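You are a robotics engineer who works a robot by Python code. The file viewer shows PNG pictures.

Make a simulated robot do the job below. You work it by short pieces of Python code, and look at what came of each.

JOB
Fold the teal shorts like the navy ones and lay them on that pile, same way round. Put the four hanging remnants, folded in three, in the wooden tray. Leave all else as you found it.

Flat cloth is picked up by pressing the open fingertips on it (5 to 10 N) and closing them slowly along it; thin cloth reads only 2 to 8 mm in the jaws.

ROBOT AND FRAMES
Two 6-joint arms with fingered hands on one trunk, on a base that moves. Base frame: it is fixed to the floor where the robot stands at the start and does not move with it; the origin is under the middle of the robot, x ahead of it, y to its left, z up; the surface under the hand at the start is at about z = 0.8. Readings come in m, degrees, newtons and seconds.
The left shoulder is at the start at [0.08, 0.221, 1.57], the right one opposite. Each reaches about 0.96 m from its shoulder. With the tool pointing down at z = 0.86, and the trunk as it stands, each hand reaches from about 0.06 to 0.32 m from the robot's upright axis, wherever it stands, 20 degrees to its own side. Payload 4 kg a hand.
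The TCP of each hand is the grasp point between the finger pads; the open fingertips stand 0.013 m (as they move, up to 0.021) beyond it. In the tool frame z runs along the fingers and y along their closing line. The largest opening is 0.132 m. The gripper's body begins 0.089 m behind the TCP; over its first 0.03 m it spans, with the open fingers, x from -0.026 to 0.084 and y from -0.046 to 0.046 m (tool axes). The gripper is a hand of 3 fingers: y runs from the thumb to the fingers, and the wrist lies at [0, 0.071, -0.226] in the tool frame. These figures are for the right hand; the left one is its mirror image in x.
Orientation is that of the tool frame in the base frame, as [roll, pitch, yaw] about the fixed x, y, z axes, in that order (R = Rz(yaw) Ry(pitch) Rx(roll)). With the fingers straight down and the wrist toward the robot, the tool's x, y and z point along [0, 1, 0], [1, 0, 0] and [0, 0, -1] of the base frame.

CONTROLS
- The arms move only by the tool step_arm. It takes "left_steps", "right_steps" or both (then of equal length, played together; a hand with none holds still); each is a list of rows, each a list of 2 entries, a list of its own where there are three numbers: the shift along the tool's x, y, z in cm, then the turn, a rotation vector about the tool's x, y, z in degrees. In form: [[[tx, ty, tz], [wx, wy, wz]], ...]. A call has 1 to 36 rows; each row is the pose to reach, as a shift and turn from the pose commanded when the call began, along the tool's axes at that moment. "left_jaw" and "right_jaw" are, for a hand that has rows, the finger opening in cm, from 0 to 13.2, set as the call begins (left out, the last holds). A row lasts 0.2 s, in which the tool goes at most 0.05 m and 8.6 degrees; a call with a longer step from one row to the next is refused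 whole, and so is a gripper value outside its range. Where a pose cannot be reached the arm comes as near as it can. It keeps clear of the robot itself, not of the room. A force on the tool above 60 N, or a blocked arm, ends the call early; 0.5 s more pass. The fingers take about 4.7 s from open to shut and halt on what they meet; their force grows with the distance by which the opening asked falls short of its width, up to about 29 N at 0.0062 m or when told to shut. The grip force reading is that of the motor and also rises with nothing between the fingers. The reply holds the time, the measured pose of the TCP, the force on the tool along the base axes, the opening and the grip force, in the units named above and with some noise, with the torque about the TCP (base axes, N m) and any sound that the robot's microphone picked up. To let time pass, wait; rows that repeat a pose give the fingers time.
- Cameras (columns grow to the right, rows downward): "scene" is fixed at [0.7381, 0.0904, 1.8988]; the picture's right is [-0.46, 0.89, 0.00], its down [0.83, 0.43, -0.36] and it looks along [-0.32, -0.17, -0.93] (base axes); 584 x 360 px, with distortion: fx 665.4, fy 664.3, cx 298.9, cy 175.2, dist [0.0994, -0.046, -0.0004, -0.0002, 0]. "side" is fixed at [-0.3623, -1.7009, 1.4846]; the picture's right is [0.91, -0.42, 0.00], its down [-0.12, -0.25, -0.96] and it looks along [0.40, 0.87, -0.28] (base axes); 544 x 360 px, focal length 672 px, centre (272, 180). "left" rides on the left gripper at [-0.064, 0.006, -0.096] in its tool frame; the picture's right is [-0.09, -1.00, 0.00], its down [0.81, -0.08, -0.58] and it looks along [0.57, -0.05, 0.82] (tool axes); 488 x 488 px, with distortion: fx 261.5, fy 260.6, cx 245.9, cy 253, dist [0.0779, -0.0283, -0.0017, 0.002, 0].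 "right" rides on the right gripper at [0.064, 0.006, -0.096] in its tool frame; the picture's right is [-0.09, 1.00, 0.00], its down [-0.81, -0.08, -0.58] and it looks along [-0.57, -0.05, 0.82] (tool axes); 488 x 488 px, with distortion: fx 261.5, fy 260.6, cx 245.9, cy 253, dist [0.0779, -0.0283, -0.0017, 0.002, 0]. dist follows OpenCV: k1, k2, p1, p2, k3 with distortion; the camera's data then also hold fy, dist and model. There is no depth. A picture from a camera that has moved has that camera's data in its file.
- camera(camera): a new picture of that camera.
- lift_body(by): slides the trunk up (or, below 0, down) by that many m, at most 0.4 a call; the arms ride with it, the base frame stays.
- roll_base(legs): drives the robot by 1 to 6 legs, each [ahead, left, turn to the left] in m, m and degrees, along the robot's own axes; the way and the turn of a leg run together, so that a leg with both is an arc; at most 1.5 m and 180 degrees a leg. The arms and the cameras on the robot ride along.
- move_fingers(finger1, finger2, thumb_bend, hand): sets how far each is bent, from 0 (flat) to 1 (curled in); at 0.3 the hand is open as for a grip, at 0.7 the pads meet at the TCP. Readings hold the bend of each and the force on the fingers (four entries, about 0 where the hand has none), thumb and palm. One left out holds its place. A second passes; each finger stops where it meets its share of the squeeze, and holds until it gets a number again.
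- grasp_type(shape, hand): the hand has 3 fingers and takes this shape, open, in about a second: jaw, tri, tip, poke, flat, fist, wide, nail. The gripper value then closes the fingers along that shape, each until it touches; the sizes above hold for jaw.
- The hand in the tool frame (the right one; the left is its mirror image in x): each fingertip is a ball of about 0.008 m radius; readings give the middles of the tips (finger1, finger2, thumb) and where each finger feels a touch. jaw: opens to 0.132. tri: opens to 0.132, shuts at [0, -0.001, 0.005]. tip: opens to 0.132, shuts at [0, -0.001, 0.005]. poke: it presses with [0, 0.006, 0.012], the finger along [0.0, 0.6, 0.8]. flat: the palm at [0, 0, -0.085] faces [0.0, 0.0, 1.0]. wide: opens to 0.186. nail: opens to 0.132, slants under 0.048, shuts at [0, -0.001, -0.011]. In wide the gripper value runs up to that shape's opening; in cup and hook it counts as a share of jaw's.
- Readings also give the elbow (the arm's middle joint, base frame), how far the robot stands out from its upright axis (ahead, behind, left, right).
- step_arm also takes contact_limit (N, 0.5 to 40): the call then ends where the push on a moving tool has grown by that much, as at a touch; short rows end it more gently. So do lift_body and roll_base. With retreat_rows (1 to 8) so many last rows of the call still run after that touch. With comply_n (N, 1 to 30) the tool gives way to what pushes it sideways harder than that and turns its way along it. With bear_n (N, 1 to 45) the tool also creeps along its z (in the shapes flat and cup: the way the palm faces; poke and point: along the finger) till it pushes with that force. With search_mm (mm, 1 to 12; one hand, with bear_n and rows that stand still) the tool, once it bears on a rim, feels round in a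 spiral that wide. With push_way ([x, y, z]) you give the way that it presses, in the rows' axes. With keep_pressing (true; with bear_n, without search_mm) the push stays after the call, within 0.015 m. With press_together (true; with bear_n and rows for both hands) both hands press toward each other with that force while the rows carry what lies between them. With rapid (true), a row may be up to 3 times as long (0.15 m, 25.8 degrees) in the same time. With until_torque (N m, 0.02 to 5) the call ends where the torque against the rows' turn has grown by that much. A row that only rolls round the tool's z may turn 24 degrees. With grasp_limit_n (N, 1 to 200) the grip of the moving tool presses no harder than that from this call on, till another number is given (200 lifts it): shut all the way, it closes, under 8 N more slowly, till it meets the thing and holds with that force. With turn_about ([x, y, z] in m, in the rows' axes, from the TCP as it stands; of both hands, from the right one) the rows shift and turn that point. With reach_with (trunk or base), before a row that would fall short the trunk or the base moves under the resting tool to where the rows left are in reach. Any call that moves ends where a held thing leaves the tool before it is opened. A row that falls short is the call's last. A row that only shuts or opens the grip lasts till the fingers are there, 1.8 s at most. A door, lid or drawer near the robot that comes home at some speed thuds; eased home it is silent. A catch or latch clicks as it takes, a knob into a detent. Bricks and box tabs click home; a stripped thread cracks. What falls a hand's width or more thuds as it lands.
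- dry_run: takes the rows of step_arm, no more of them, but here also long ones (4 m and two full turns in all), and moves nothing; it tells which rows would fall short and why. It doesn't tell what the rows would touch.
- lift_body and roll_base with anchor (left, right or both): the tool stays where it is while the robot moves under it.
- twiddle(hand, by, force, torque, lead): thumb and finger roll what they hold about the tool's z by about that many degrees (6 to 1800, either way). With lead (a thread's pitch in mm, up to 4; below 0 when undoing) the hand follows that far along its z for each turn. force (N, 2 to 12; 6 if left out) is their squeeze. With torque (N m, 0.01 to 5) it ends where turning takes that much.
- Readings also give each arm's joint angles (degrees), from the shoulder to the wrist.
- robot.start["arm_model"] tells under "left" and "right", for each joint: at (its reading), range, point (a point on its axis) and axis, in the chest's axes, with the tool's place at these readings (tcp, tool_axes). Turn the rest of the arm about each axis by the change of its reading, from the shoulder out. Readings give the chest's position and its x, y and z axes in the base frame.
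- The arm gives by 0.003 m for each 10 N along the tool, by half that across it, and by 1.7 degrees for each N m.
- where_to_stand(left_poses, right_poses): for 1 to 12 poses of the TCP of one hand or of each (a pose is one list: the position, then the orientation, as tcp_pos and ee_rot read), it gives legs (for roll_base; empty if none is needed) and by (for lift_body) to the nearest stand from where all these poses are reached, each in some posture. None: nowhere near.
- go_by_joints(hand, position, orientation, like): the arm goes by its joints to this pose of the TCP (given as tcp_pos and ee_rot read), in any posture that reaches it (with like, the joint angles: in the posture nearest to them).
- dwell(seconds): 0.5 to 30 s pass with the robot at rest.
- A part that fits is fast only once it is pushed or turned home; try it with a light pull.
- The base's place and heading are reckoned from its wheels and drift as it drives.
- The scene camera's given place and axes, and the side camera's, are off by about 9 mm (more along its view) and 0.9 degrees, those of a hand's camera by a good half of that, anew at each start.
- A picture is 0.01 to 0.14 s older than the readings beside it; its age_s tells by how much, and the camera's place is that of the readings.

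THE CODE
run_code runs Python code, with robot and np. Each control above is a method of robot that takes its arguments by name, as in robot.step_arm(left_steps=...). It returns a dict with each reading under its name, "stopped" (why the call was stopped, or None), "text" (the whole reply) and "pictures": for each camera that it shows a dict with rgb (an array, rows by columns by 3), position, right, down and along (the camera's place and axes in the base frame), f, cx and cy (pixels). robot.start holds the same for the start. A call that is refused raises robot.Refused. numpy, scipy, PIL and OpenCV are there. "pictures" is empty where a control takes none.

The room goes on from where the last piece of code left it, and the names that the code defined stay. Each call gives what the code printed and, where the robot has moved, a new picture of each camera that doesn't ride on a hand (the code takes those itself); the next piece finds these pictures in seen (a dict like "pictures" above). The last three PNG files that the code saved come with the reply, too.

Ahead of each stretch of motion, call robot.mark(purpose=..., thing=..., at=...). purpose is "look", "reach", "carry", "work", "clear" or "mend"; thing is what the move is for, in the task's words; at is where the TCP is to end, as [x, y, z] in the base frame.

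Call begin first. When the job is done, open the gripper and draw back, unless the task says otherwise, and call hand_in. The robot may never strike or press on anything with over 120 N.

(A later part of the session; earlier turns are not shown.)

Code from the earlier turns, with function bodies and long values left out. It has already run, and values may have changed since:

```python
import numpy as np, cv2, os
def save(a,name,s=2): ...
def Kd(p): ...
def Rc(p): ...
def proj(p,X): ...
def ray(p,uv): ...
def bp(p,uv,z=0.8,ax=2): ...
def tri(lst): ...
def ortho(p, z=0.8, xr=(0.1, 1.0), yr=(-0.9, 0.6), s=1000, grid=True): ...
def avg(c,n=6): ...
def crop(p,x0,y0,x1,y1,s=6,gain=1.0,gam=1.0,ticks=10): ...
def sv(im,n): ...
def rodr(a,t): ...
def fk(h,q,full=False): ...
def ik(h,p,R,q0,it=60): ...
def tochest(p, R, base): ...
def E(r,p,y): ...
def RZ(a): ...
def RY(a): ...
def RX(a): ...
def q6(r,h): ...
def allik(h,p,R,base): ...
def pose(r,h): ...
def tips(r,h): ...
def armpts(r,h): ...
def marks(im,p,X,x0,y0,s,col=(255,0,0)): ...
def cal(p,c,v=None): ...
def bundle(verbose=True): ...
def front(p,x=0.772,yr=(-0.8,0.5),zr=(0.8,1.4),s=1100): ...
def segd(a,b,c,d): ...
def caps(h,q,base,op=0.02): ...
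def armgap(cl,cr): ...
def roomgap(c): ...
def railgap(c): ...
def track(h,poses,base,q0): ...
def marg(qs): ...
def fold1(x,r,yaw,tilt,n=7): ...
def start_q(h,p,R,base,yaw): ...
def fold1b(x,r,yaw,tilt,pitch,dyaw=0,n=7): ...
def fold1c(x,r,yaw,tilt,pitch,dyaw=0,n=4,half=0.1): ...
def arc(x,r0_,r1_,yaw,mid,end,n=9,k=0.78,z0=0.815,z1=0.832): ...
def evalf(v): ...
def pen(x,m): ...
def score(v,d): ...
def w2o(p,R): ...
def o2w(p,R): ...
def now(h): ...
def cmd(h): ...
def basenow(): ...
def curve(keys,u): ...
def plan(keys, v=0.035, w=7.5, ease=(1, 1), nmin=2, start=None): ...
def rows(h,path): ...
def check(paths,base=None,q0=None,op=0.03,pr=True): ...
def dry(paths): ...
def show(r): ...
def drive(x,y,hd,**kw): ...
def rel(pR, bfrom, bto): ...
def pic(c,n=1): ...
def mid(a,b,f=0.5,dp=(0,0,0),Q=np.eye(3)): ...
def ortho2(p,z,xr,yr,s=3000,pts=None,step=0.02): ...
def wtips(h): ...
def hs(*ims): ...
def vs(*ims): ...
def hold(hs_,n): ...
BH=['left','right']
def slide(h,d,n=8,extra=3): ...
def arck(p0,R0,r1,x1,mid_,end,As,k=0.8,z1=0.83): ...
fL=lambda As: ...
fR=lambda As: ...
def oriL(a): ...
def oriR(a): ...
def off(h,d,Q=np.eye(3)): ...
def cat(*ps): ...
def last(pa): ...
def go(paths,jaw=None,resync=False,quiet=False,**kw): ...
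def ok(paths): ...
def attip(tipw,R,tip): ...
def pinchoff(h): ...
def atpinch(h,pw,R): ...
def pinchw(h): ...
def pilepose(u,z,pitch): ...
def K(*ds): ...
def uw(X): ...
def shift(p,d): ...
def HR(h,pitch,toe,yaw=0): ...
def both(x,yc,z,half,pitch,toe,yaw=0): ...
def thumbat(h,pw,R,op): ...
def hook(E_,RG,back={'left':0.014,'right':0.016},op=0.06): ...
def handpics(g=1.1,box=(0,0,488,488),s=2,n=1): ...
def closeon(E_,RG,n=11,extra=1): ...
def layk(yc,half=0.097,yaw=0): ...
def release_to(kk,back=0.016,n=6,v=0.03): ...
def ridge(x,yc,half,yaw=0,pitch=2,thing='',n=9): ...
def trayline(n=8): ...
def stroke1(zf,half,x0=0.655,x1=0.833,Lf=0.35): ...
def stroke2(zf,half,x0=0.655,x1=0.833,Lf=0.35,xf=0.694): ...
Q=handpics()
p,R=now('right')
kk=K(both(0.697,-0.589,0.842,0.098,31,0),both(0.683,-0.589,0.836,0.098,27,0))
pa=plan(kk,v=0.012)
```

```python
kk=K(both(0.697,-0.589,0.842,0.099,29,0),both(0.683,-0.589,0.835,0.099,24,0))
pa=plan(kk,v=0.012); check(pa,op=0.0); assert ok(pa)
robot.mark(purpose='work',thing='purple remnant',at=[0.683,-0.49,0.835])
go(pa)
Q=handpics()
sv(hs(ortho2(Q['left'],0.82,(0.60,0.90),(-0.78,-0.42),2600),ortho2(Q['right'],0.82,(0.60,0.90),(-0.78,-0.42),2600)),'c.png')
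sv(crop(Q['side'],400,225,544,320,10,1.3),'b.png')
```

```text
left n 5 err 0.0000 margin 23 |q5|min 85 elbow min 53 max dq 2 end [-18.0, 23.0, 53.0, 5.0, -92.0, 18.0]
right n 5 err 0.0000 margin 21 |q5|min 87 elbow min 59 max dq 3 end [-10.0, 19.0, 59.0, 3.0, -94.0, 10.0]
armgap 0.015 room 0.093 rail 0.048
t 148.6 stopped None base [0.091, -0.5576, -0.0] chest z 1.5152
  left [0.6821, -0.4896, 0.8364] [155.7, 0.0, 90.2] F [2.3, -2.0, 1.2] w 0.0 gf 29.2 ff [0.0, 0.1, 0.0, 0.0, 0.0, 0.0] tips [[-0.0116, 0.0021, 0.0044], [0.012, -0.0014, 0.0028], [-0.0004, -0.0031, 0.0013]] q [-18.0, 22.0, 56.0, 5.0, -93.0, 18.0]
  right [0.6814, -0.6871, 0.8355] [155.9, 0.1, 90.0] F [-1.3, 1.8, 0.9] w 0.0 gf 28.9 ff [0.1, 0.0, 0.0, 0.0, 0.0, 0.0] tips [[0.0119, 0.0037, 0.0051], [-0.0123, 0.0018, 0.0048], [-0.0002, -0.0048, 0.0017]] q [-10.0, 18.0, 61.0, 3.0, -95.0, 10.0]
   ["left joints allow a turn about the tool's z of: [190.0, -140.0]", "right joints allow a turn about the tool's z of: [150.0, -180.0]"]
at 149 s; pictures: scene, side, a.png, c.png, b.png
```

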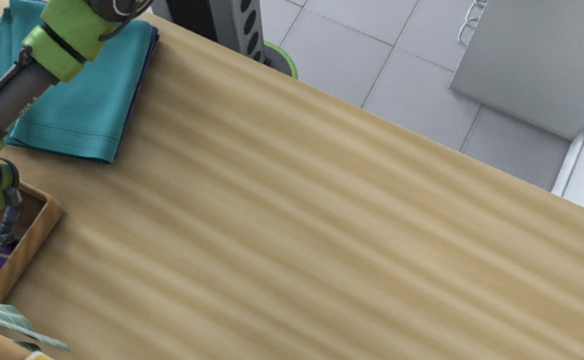

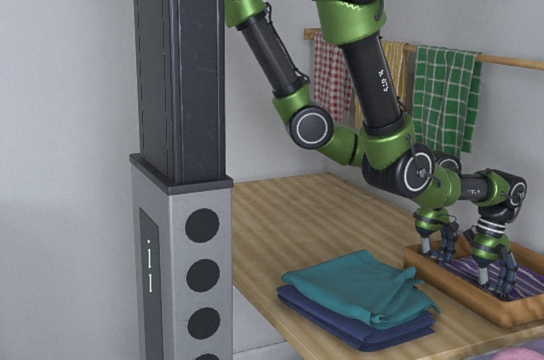

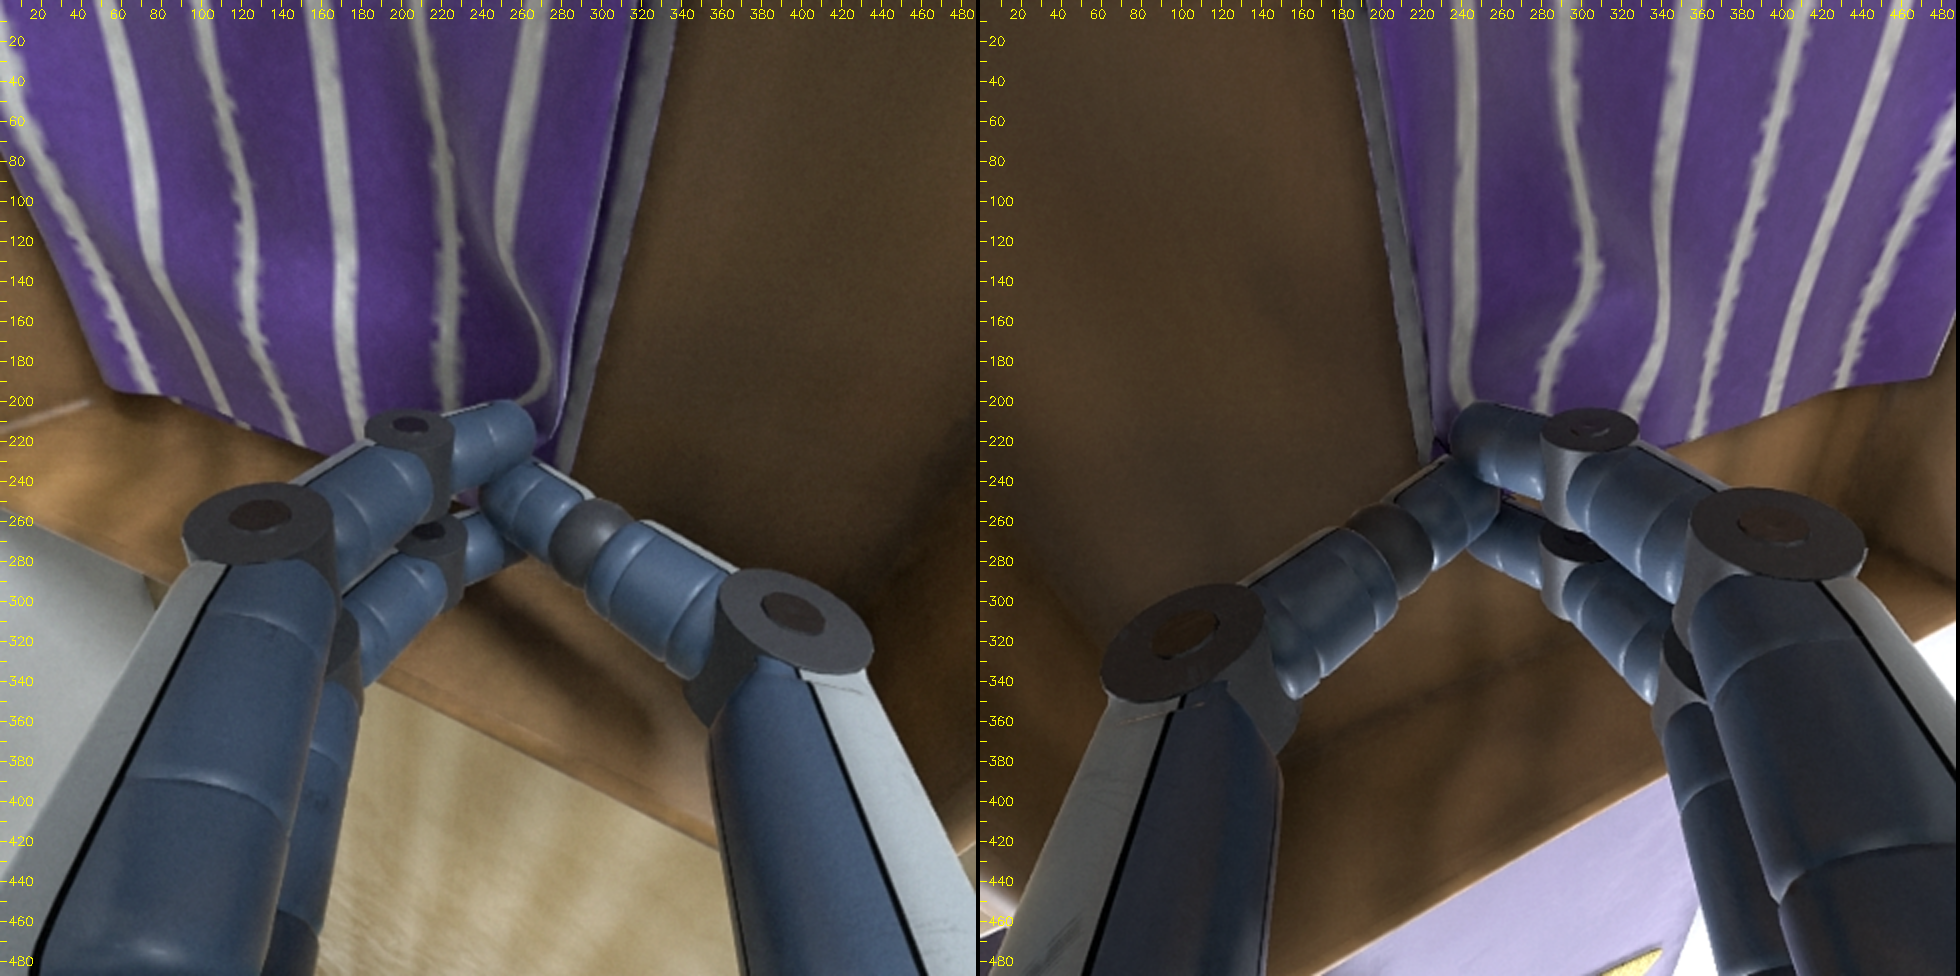

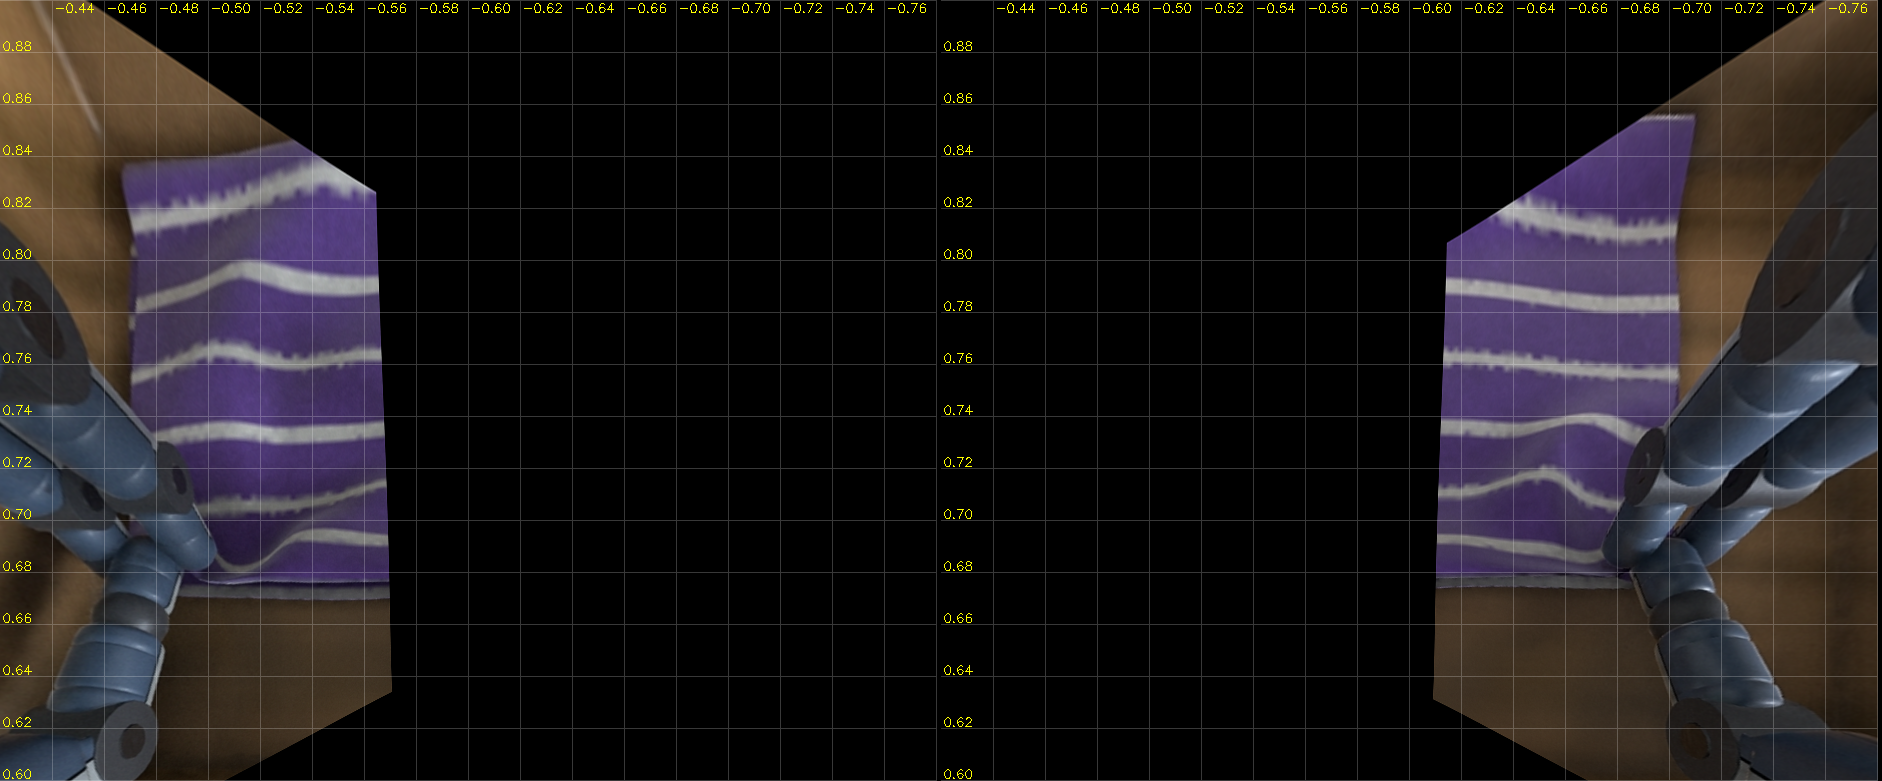

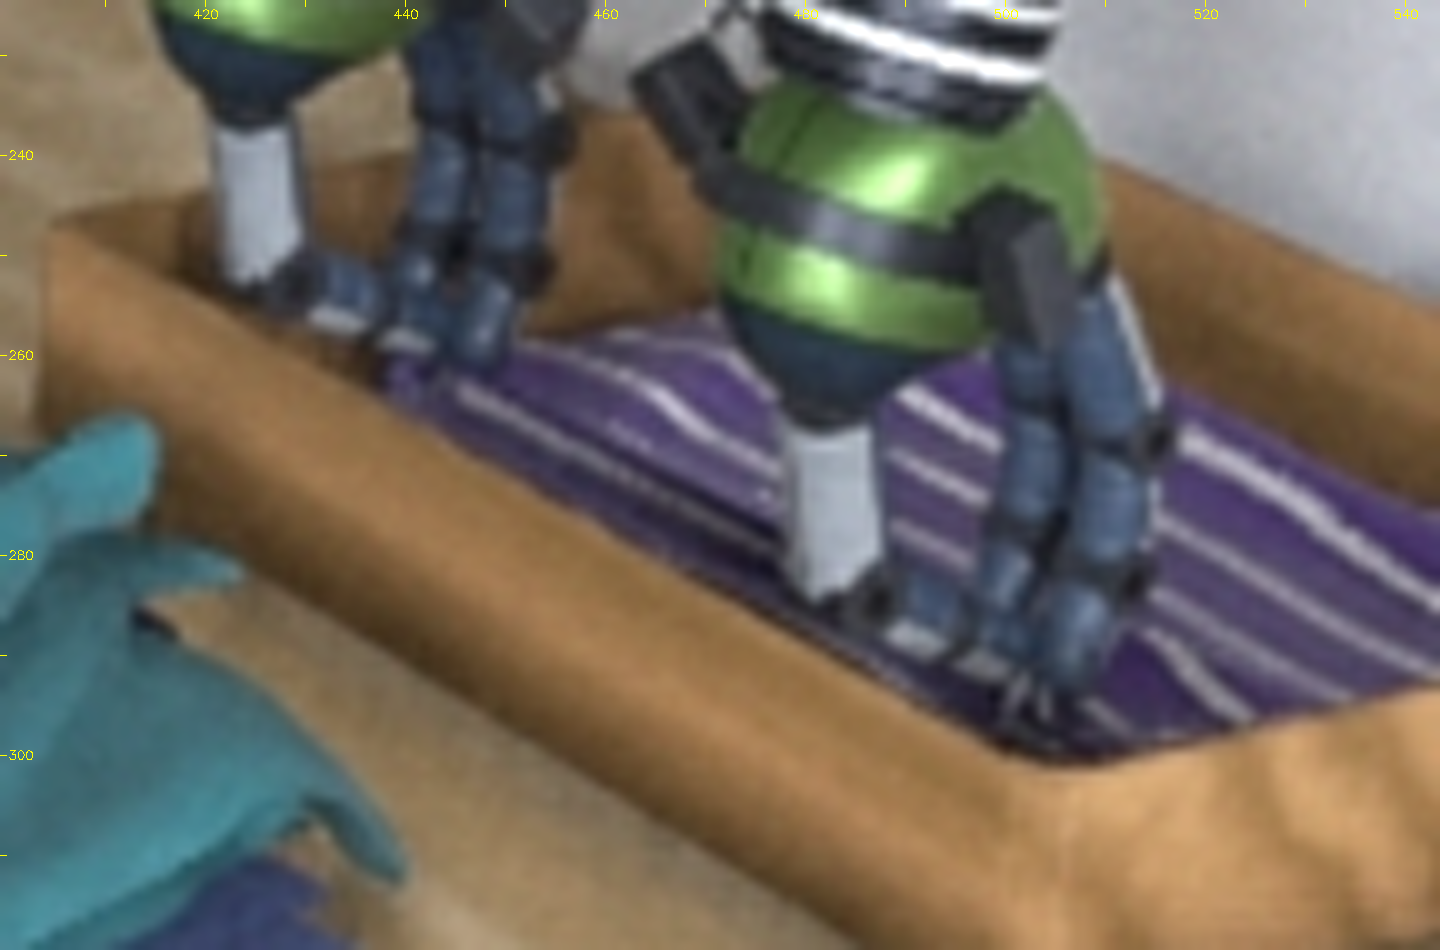

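```python
def let_go(kk,fw=0.013,n=5,v=0.03):
    a={}
    for h in BH:
        p,R=cmd(h); a[h]=[(p+(R[:,1]*fw+np.array([0,0,0.003]))*(i+1)/n,R) for i in range(n)]
    s=last(a); up={h:(s[h][0]+[0.0,0,0.04],s[h][1]) for h in BH}
    b=plan(K(up,*kk),start=s,v=v,w=7,ease=(0,1)); return cat(a,b)
pa=let_go([both(0.685,-0.585,0.95,0.104,42,3),both(0.675,-0.58,1.0,0.108,62,8)])
check(pa,op=0.035); assert ok(pa)
robot.mark(purpose='clear',thing='purple remnant',at=[0.675,-0.472,1.0])
go(pa,jaw=3.5)
Q=handpics()
sv(hs(ortho2(Q['left'],0.815,(0.60,0.90),(-0.78,-0.42),2600),ortho2(Q['right'],0.815,(0.60,0.90),(-0.78,-0.42),2600)),'c.png')
sv(crop(Q['side'],400,225,544,320,10,1.3),'b.png')
```

```text
left n 14 err 0.0002 margin 13 |q5|min 80 elbow min 52 max dq 10 end [-20.0, -4.0, 105.0, -4.0, -80.0, 12.0]
right n 14 err 0.0002 margin 11 |q5|min 79 elbow min 58 max dq 10 end [-10.0, -6.0, 107.0, -1.0, -79.0, 2.0]
armgap 0.016 room 0.095 rail 0.036
t 151.9 stopped None base [0.091, -0.5576, -0.0] chest z 1.5152
  left [0.6736, -0.4703, 1.0012] [118.1, 0.2, 82.2] F [3.7, 1.4, 0.1] w 0.0358 gf 0.2 ff [0.0, 0.0, 0.0, 0.1, 0.0, 0.0] tips [[-0.0114, 0.0249, 0.0053], [0.0123, 0.0247, 0.005], [0.0, -0.0269, 0.0043]] q [-19.0, -4.0, 106.0, -4.0, -80.0, 11.0]
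  right [0.6731, -0.6876, 1.0008] [118.1, 0.1, 97.9] F [-3.6, -0.2, 1.3] w 0.0347 gf 0.1 ff [0.1, 0.0, 0.0, 0.0, 0.1, 0.0] tips [[0.0121, 0.0244, 0.005], [-0.012, 0.0258, 0.0047], [0.0002, -0.0267, 0.0047]] q [-11.0, -7.0, 108.0, -1.0, -80.0, 3.0]
   ["left joints allow a turn about the tool's z of: [180.0, -150.0]", "right joints allow a turn about the tool's z of: [170.0, -170.0]"]
at 152 s; pictures: scene, side, a.png, c.png, b.png
```

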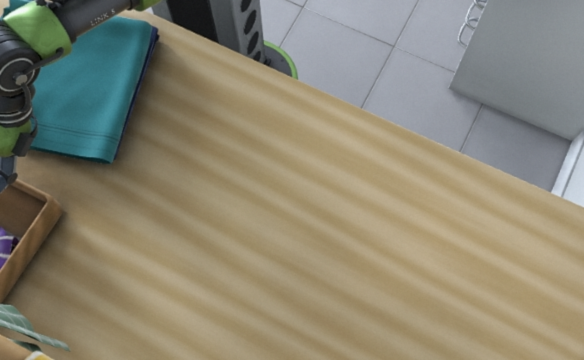

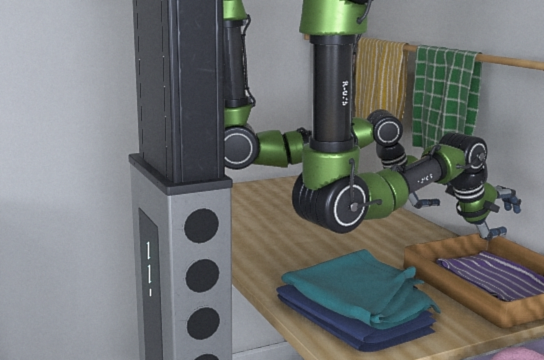

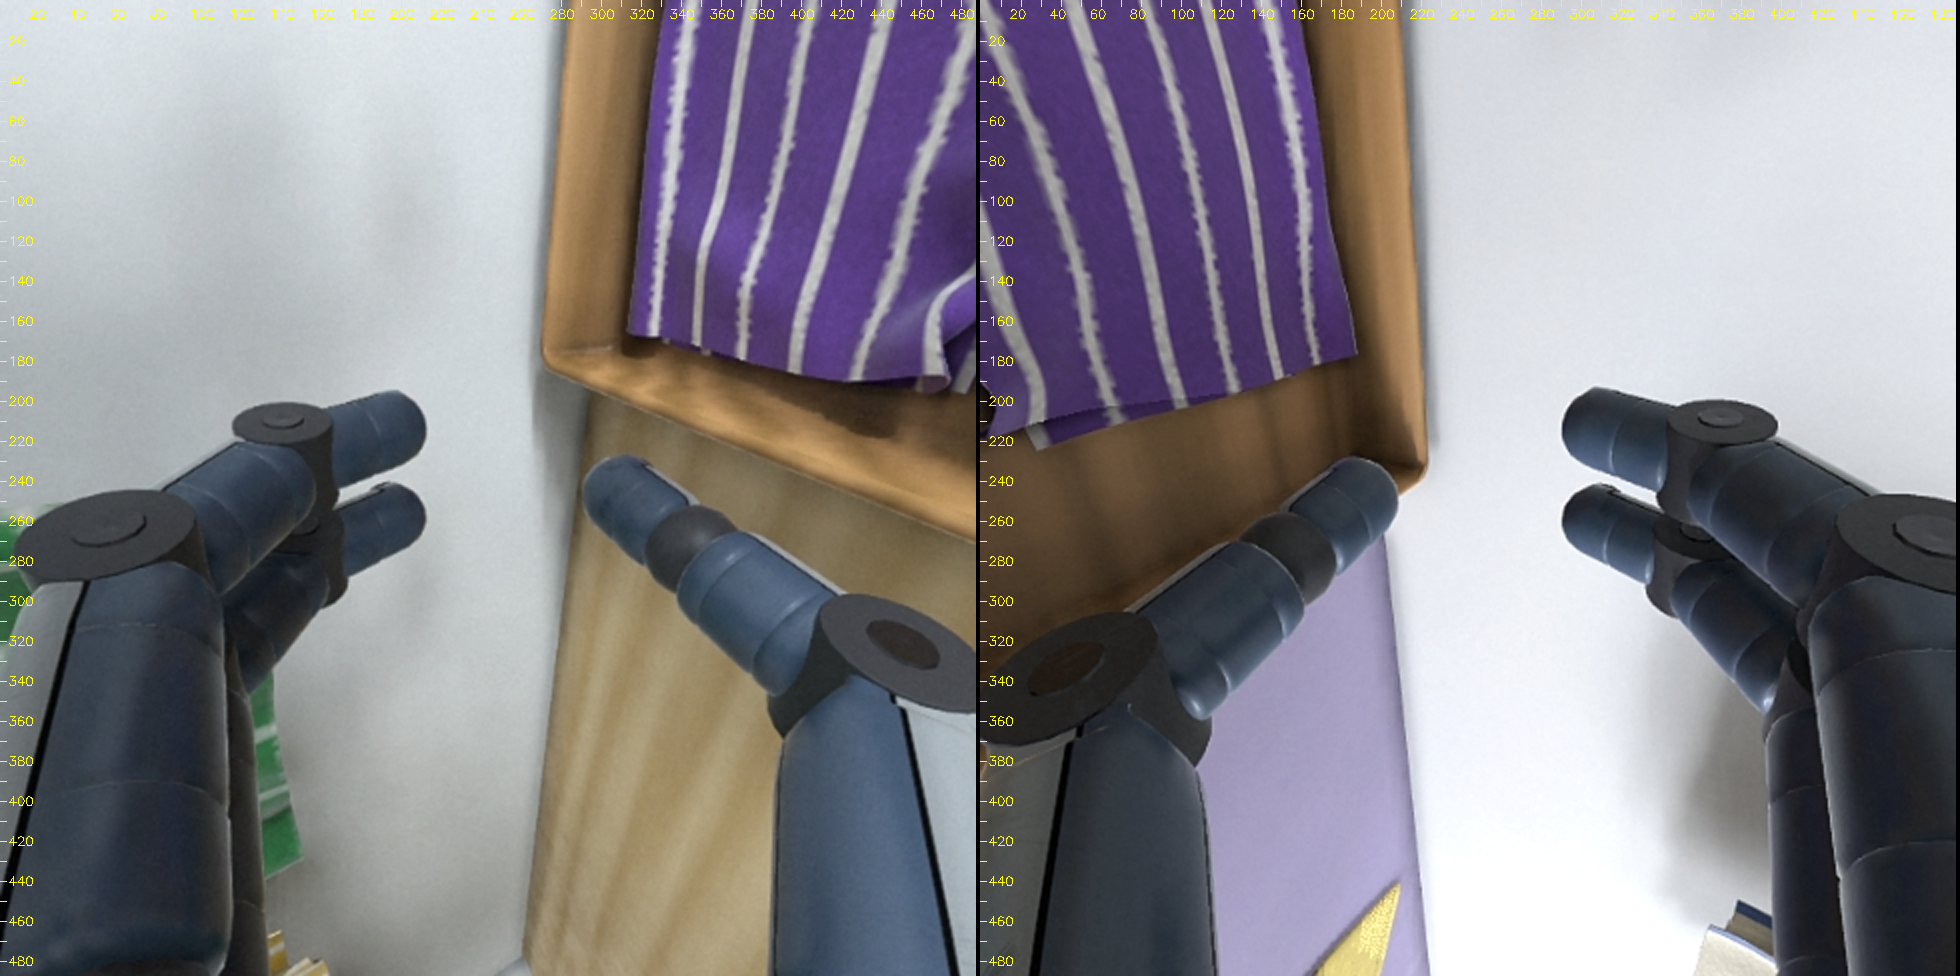

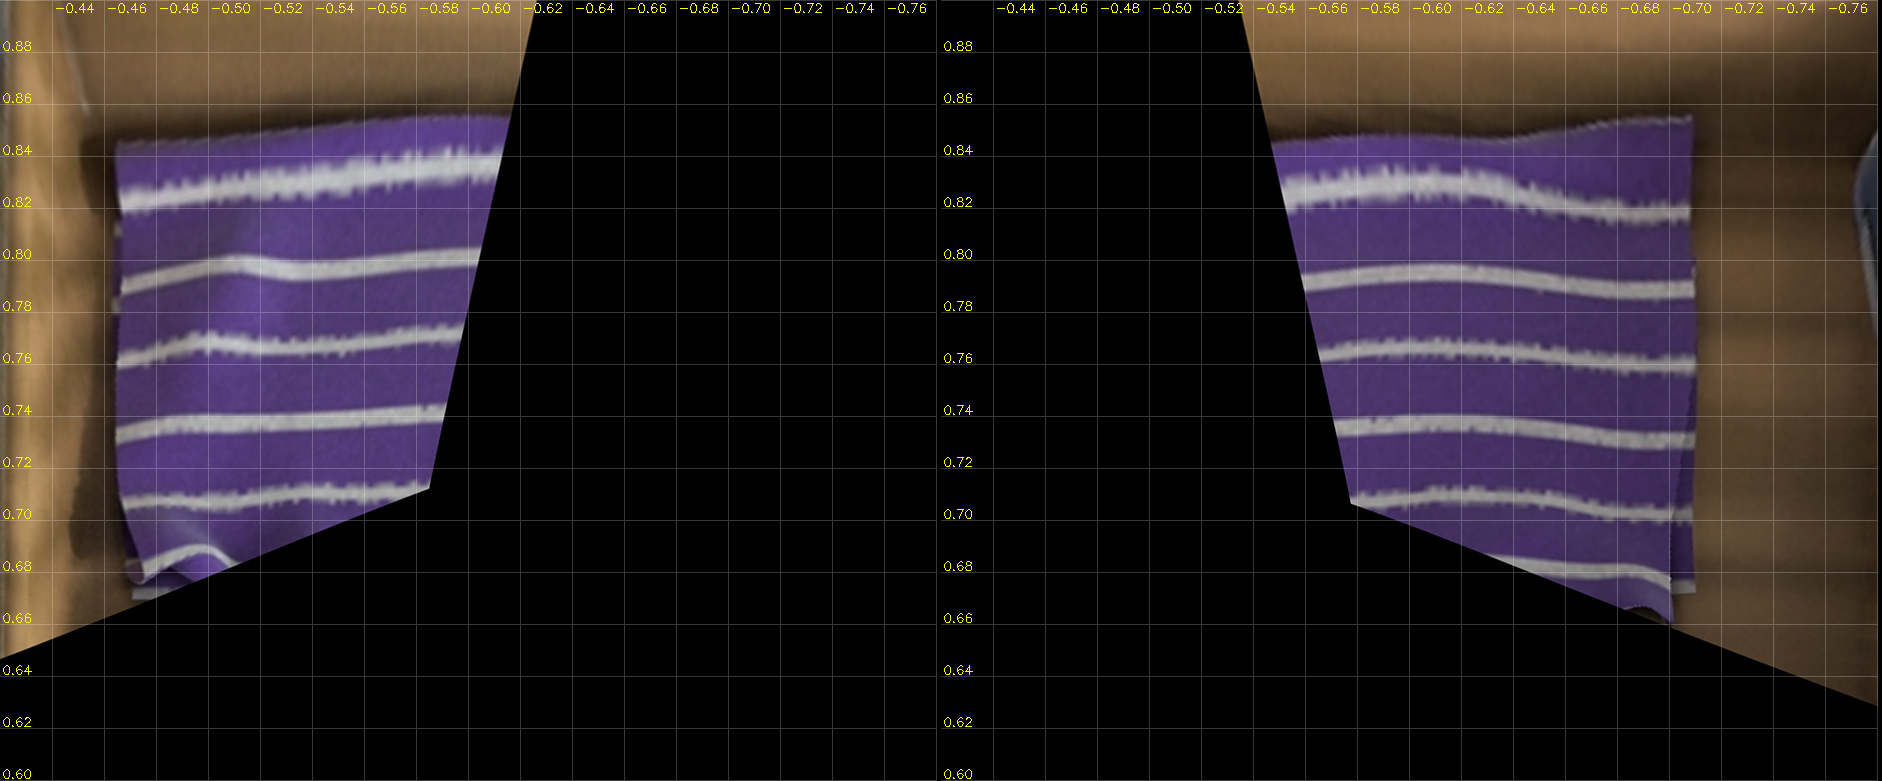

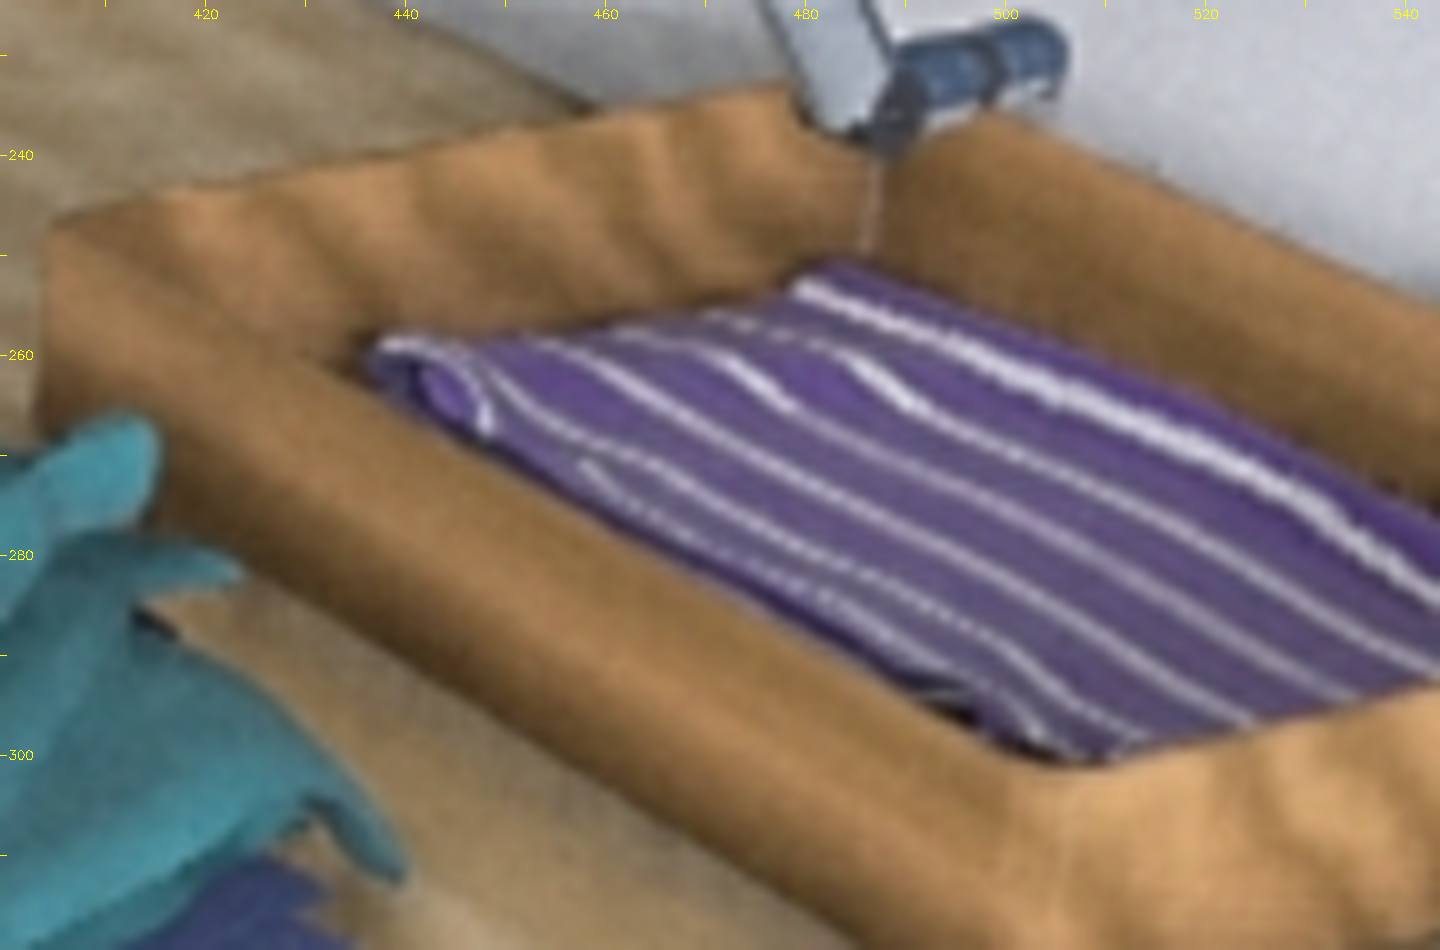

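```python
def lowpull(y0,y1,yaw=0,xe=0.305):
    f=lambda t:y0+(y1-y0)*t
    return K(both(0.70,y0,1.06,.096,108,25),both(0.60,f(0.25),1.03,.096,94,19,yaw*0.3),both(0.45,f(0.75),0.955,.096,70,12,yaw*0.8),both(xe,y1,0.84,.096,46,8,yaw))
b0=basenow()
for bx,by in [(0.0,-0.26),(0.015,-0.26),(0.0,-0.28)]:
    B=(bx,by,0.0,b0[3]); print('base',B)
    s={h:rel(cmd(h),b0,B) for h in BH}
    yc=-0.318
    p1=plan(K(both(0.665,yc,1.04,0.112,118,28)),start=s); Q1=check(p1,base=B,op=0.06)
    RG={h:HR(h,118,28) for h in BH}; EP={'left':np.array([0.777,-0.232,1.052]),'right':np.array([0.767,-0.403,1.055])}
    p2=plan(hook(EP,RG),v=0.018,start=last(p1)); Q2=check(p2,base=B,q0={h:Q1[h][-1] for h in BH},op=0.06)
    p3=plan(lowpull(yc,-0.245,-5),start=last(p2),v=0.03); Q3=check(p3,base=B,q0={h:Q2[h][-1] for h in BH},op=0.0)
    p4=plan(K(both(0.38,-0.25,0.875,.097,26,4,-5),both(0.475,-0.26,0.85,.097,9,0,-5),both(0.478,-0.26,0.8165,.097,2,0,-5)),start=last(p3),v=0.03); Q4=check(p4,base=B,q0={h:Q3[h][-1] for h in BH},op=0.04)
```

```text
base (0.0, -0.26, 0.0, 1.5152)
left n 10 err 0.0001 margin 39 |q5|min 16 elbow min 65 max dq 37 end [-9.0, 6.0, 65.0, 109.0, -20.0, -114.0]
right n 10 err 0.0002 margin 39 |q5|min 32 elbow min 65 max dq 22 end [9.0, 6.0, 65.0, 96.0, -36.0, -107.0]
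armgap 0.066 room 0.133 rail 0.070
left n 10 err 0.0001 margin 41 |q5|min 19 elbow min 43 max dq 8 end [-9.0, 22.0, 52.0, 100.0, -19.0, -105.0]
right n 10 err 0.0002 margin 47 |q5|min 32 elbow min 49 max dq 5 end [5.0, 19.0, 57.0, 90.0, -32.0, -98.0]
armgap 0.119 room 0.135 rail -0.020
left n 21 err 0.0002 margin 34 |q5|min 17 elbow min 55 max dq 23 end [-35.0, -32.0, 106.0, -2.0, -68.0, 22.0]
right n 21 err 0.0001 margin 35 |q5|min 31 elbow min 59 max dq 12 end [-52.0, -30.0, 105.0, -5.0, -72.0, 51.0]
armgap 0.032 room 0.074 rail -0.020
left n 10 err 0.0001 margin 1 |q5|min 73 elbow min 52 max dq 13 end [-15.0, 21.0, 52.0, 7.0, -111.0, 11.0]
right n 10 err 0.0001 margin 1 |q5|min 75 elbow min 58 max dq 12 end [-15.0, 17.0, 58.0, 13.0, -111.0, 20.0]
armgap 0.012 room 0.083 rail 0.156
base (0.015, -0.26, 0.0, 1.5152)
left n 10 err 0.0001 margin 39 |q5|min 16 elbow min 68 max dq 37 end [-9.0, 3.0, 68.0, 108.0, -20.0, -113.0]
right n 10 err 0.0002 margin 39 |q5|min 33 elbow min 68 max dq 21 end [9.0, 3.0, 68.0, 95.0, -36.0, -106.0]
armgap 0.066 room 0.133 rail 0.070
left n 10 err 0.0001 margin 47 |q5|min 18 elbow min 49 max dq 8 end [-9.0, 19.0, 57.0, 96.0, -19.0, -100.0]
right n 10 err 0.0001 margin 52 |q5|min 32 elbow min 54 max dq 5 end [5.0, 16.0, 61.0, 88.0, -32.0, -95.0]
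armgap 0.119 room 0.135 rail -0.020
left n 21 err 0.0002 margin 32 |q5|min 17 elbow min 59 max dq 21 end [-38.0, -34.0, 107.0, -3.0, -68.0, 26.0]
right n 21 err 0.0002 margin 33 |q5|min 32 elbow min 63 max dq 12 end [-57.0, -31.0, 106.0, -5.0, -71.0, 55.0]
armgap 0.032 room 0.074 rail -0.020
left n 10 err 0.0003 margin 0 |q5|min 72 elbow min 57 max dq 13 end [-16.0, 18.0, 57.0, 7.0, -112.0, 11.0]
right n 10 err 0.0002 margin 1 |q5|min 75 elbow min 62 max dq 11 end [-15.0, 14.0, 62.0, 13.0, -112.0, 21.0]
armgap 0.012 room 0.083 rail 0.156
base (0.0, -0.28, 0.0, 1.5152)
left n 10 err 0.0001 margin 39 |q5|min 19 elbow min 65 max dq 34 end [-6.0, 5.0, 65.0, 106.0, -23.0, -112.0]
right n 10 err 0.0002 margin 39 |q5|min 30 elbow min 65 max dq 23 end [6.0, 5.0, 65.0, 98.0, -33.0, -107.0]
armgap 0.066 room 0.133 rail 0.070
left n 10 err 0.0001 margin 42 |q5|min 21 elbow min 44 max dq 8 end [-6.0, 21.0, 53.0, 98.0, -21.0, -103.0]
right n 10 err 0.0002 margin 47 |q5|min 30 elbow min 49 max dq 5 end [3.0, 19.0, 57.0, 90.0, -30.0, -97.0]
armgap 0.119 room 0.135 rail -0.020
left n 21 err 0.0001 margin 32 |q5|min 19 elbow min 56 max dq 19 end [-28.0, -34.0, 107.0, -2.0, -67.0, 15.0]
right n 21 err 0.0001 margin 36 |q5|min 29 elbow min 59 max dq 13 end [-56.0, -27.0, 104.0, -5.0, -73.0, 55.0]
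armgap 0.032 room 0.074 rail -0.020
left n 10 err 0.0001 margin 0 |q5|min 72 elbow min 54 max dq 13 end [-13.0, 20.0, 54.0, 5.0, -111.0, 8.0]
right n 10 err 0.0001 margin 2 |q5|min 76 elbow min 56 max dq 12 end [-17.0, 18.0, 56.0, 14.0, -110.0, 23.0]
armgap 0.012 room 0.083 rail 0.156
at 152 s; pictures: none, as the robot has not moved
```

```python
yc=-0.318
robot.mark(purpose='reach',thing='green remnant',at=[0.665,yc+0.112,1.04])
drive(0.0,-0.275,0)
p1=plan(K(both(0.665,yc,1.04,0.112,118,28)),w=6.5); check(p1,op=0.06); assert ok(p1)
go(p1,jaw=6)
Q=handpics()
sv(hs(crop(Q['scene'],0,240,300,360,4,1.1)),'b.png')
sv(crop(Q['side'],360,90,500,200,9,1.3),'c.png')
```

```text
t 154.4 stopped None base [-0.0099, -0.2797, -0.1] chest z 1.5152
  left [0.5765, -0.1924, 1.0013] [118.1, 0.3, 82.1] F [3.5, 1.3, 0.6] w 0.0358 gf 0.2 ff [0.1, 0.0, 0.0, 0.0, 0.0, 0.0] tips [[-0.0114, 0.0249, 0.0053], [0.0123, 0.0247, 0.005], [0.0, -0.0269, 0.0043]] q [-19.0, -4.0, 106.0, -4.0, -80.0, 11.0]
  right [0.5761, -0.4094, 1.0017] [118.0, 0.2, 97.9] F [-3.5, -0.4, 2.2] w 0.0347 gf 0.1 ff [0.1, 0.0, 0.1, 0.0, 0.1, 0.0] tips [[0.0121, 0.0244, 0.005], [-0.012, 0.0258, 0.0047], [0.0002, -0.0267, 0.0047]] q [-11.0, -7.0, 108.0, -1.0, -80.0, 3.0]
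left n 11 err 0.0001 margin 38 |q5|min 18 elbow min 64 max dq 33 end [-7.0, 6.0, 64.0, 107.0, -22.0, -113.0]
right n 11 err 0.0002 margin 38 |q5|min 31 elbow min 64 max dq 21 end [7.0, 6.0, 64.0, 98.0, -34.0, -107.0]
armgap 0.066 room 0.133 rail 0.070
t 157.3 stopped None base [-0.0098, -0.2798, -0.1] chest z 1.5152
  left [0.6655, -0.2076, 1.0402] [62.0, -0.1, 61.7] F [2.0, 2.3, -2.8] w 0.0599 gf 0.1 ff [0.0, 0.1, 0.0, 0.0, 0.0, 0.0] tips [[-0.0117, 0.0385, 0.0044], [0.0118, 0.0387, 0.0052], [0.0, -0.0379, 0.0039]] q [-6.0, 5.0, 66.0, 106.0, -22.0, -112.0]
  right [0.6648, -0.4313, 1.0396] [61.9, -0.2, 117.9] F [-5.8, 2.0, 2.1] w 0.0594 gf 0.1 ff [0.0, 0.0, 0.0, 0.1, 0.0, 0.0] tips [[0.0117, 0.0384, 0.0044], [-0.011, 0.0379, 0.0044], [0.0, -0.0383, 0.0035]] q [7.0, 5.0, 66.0, 97.0, -34.0, -107.0]
   ["left joints allow a turn about the tool's z of: [10.0, -80.0]", "right joints allow a turn about the tool's z of: [70.0, -20.0]"]
at 157 s; pictures: scene, side, a.png, b.png, c.png
```

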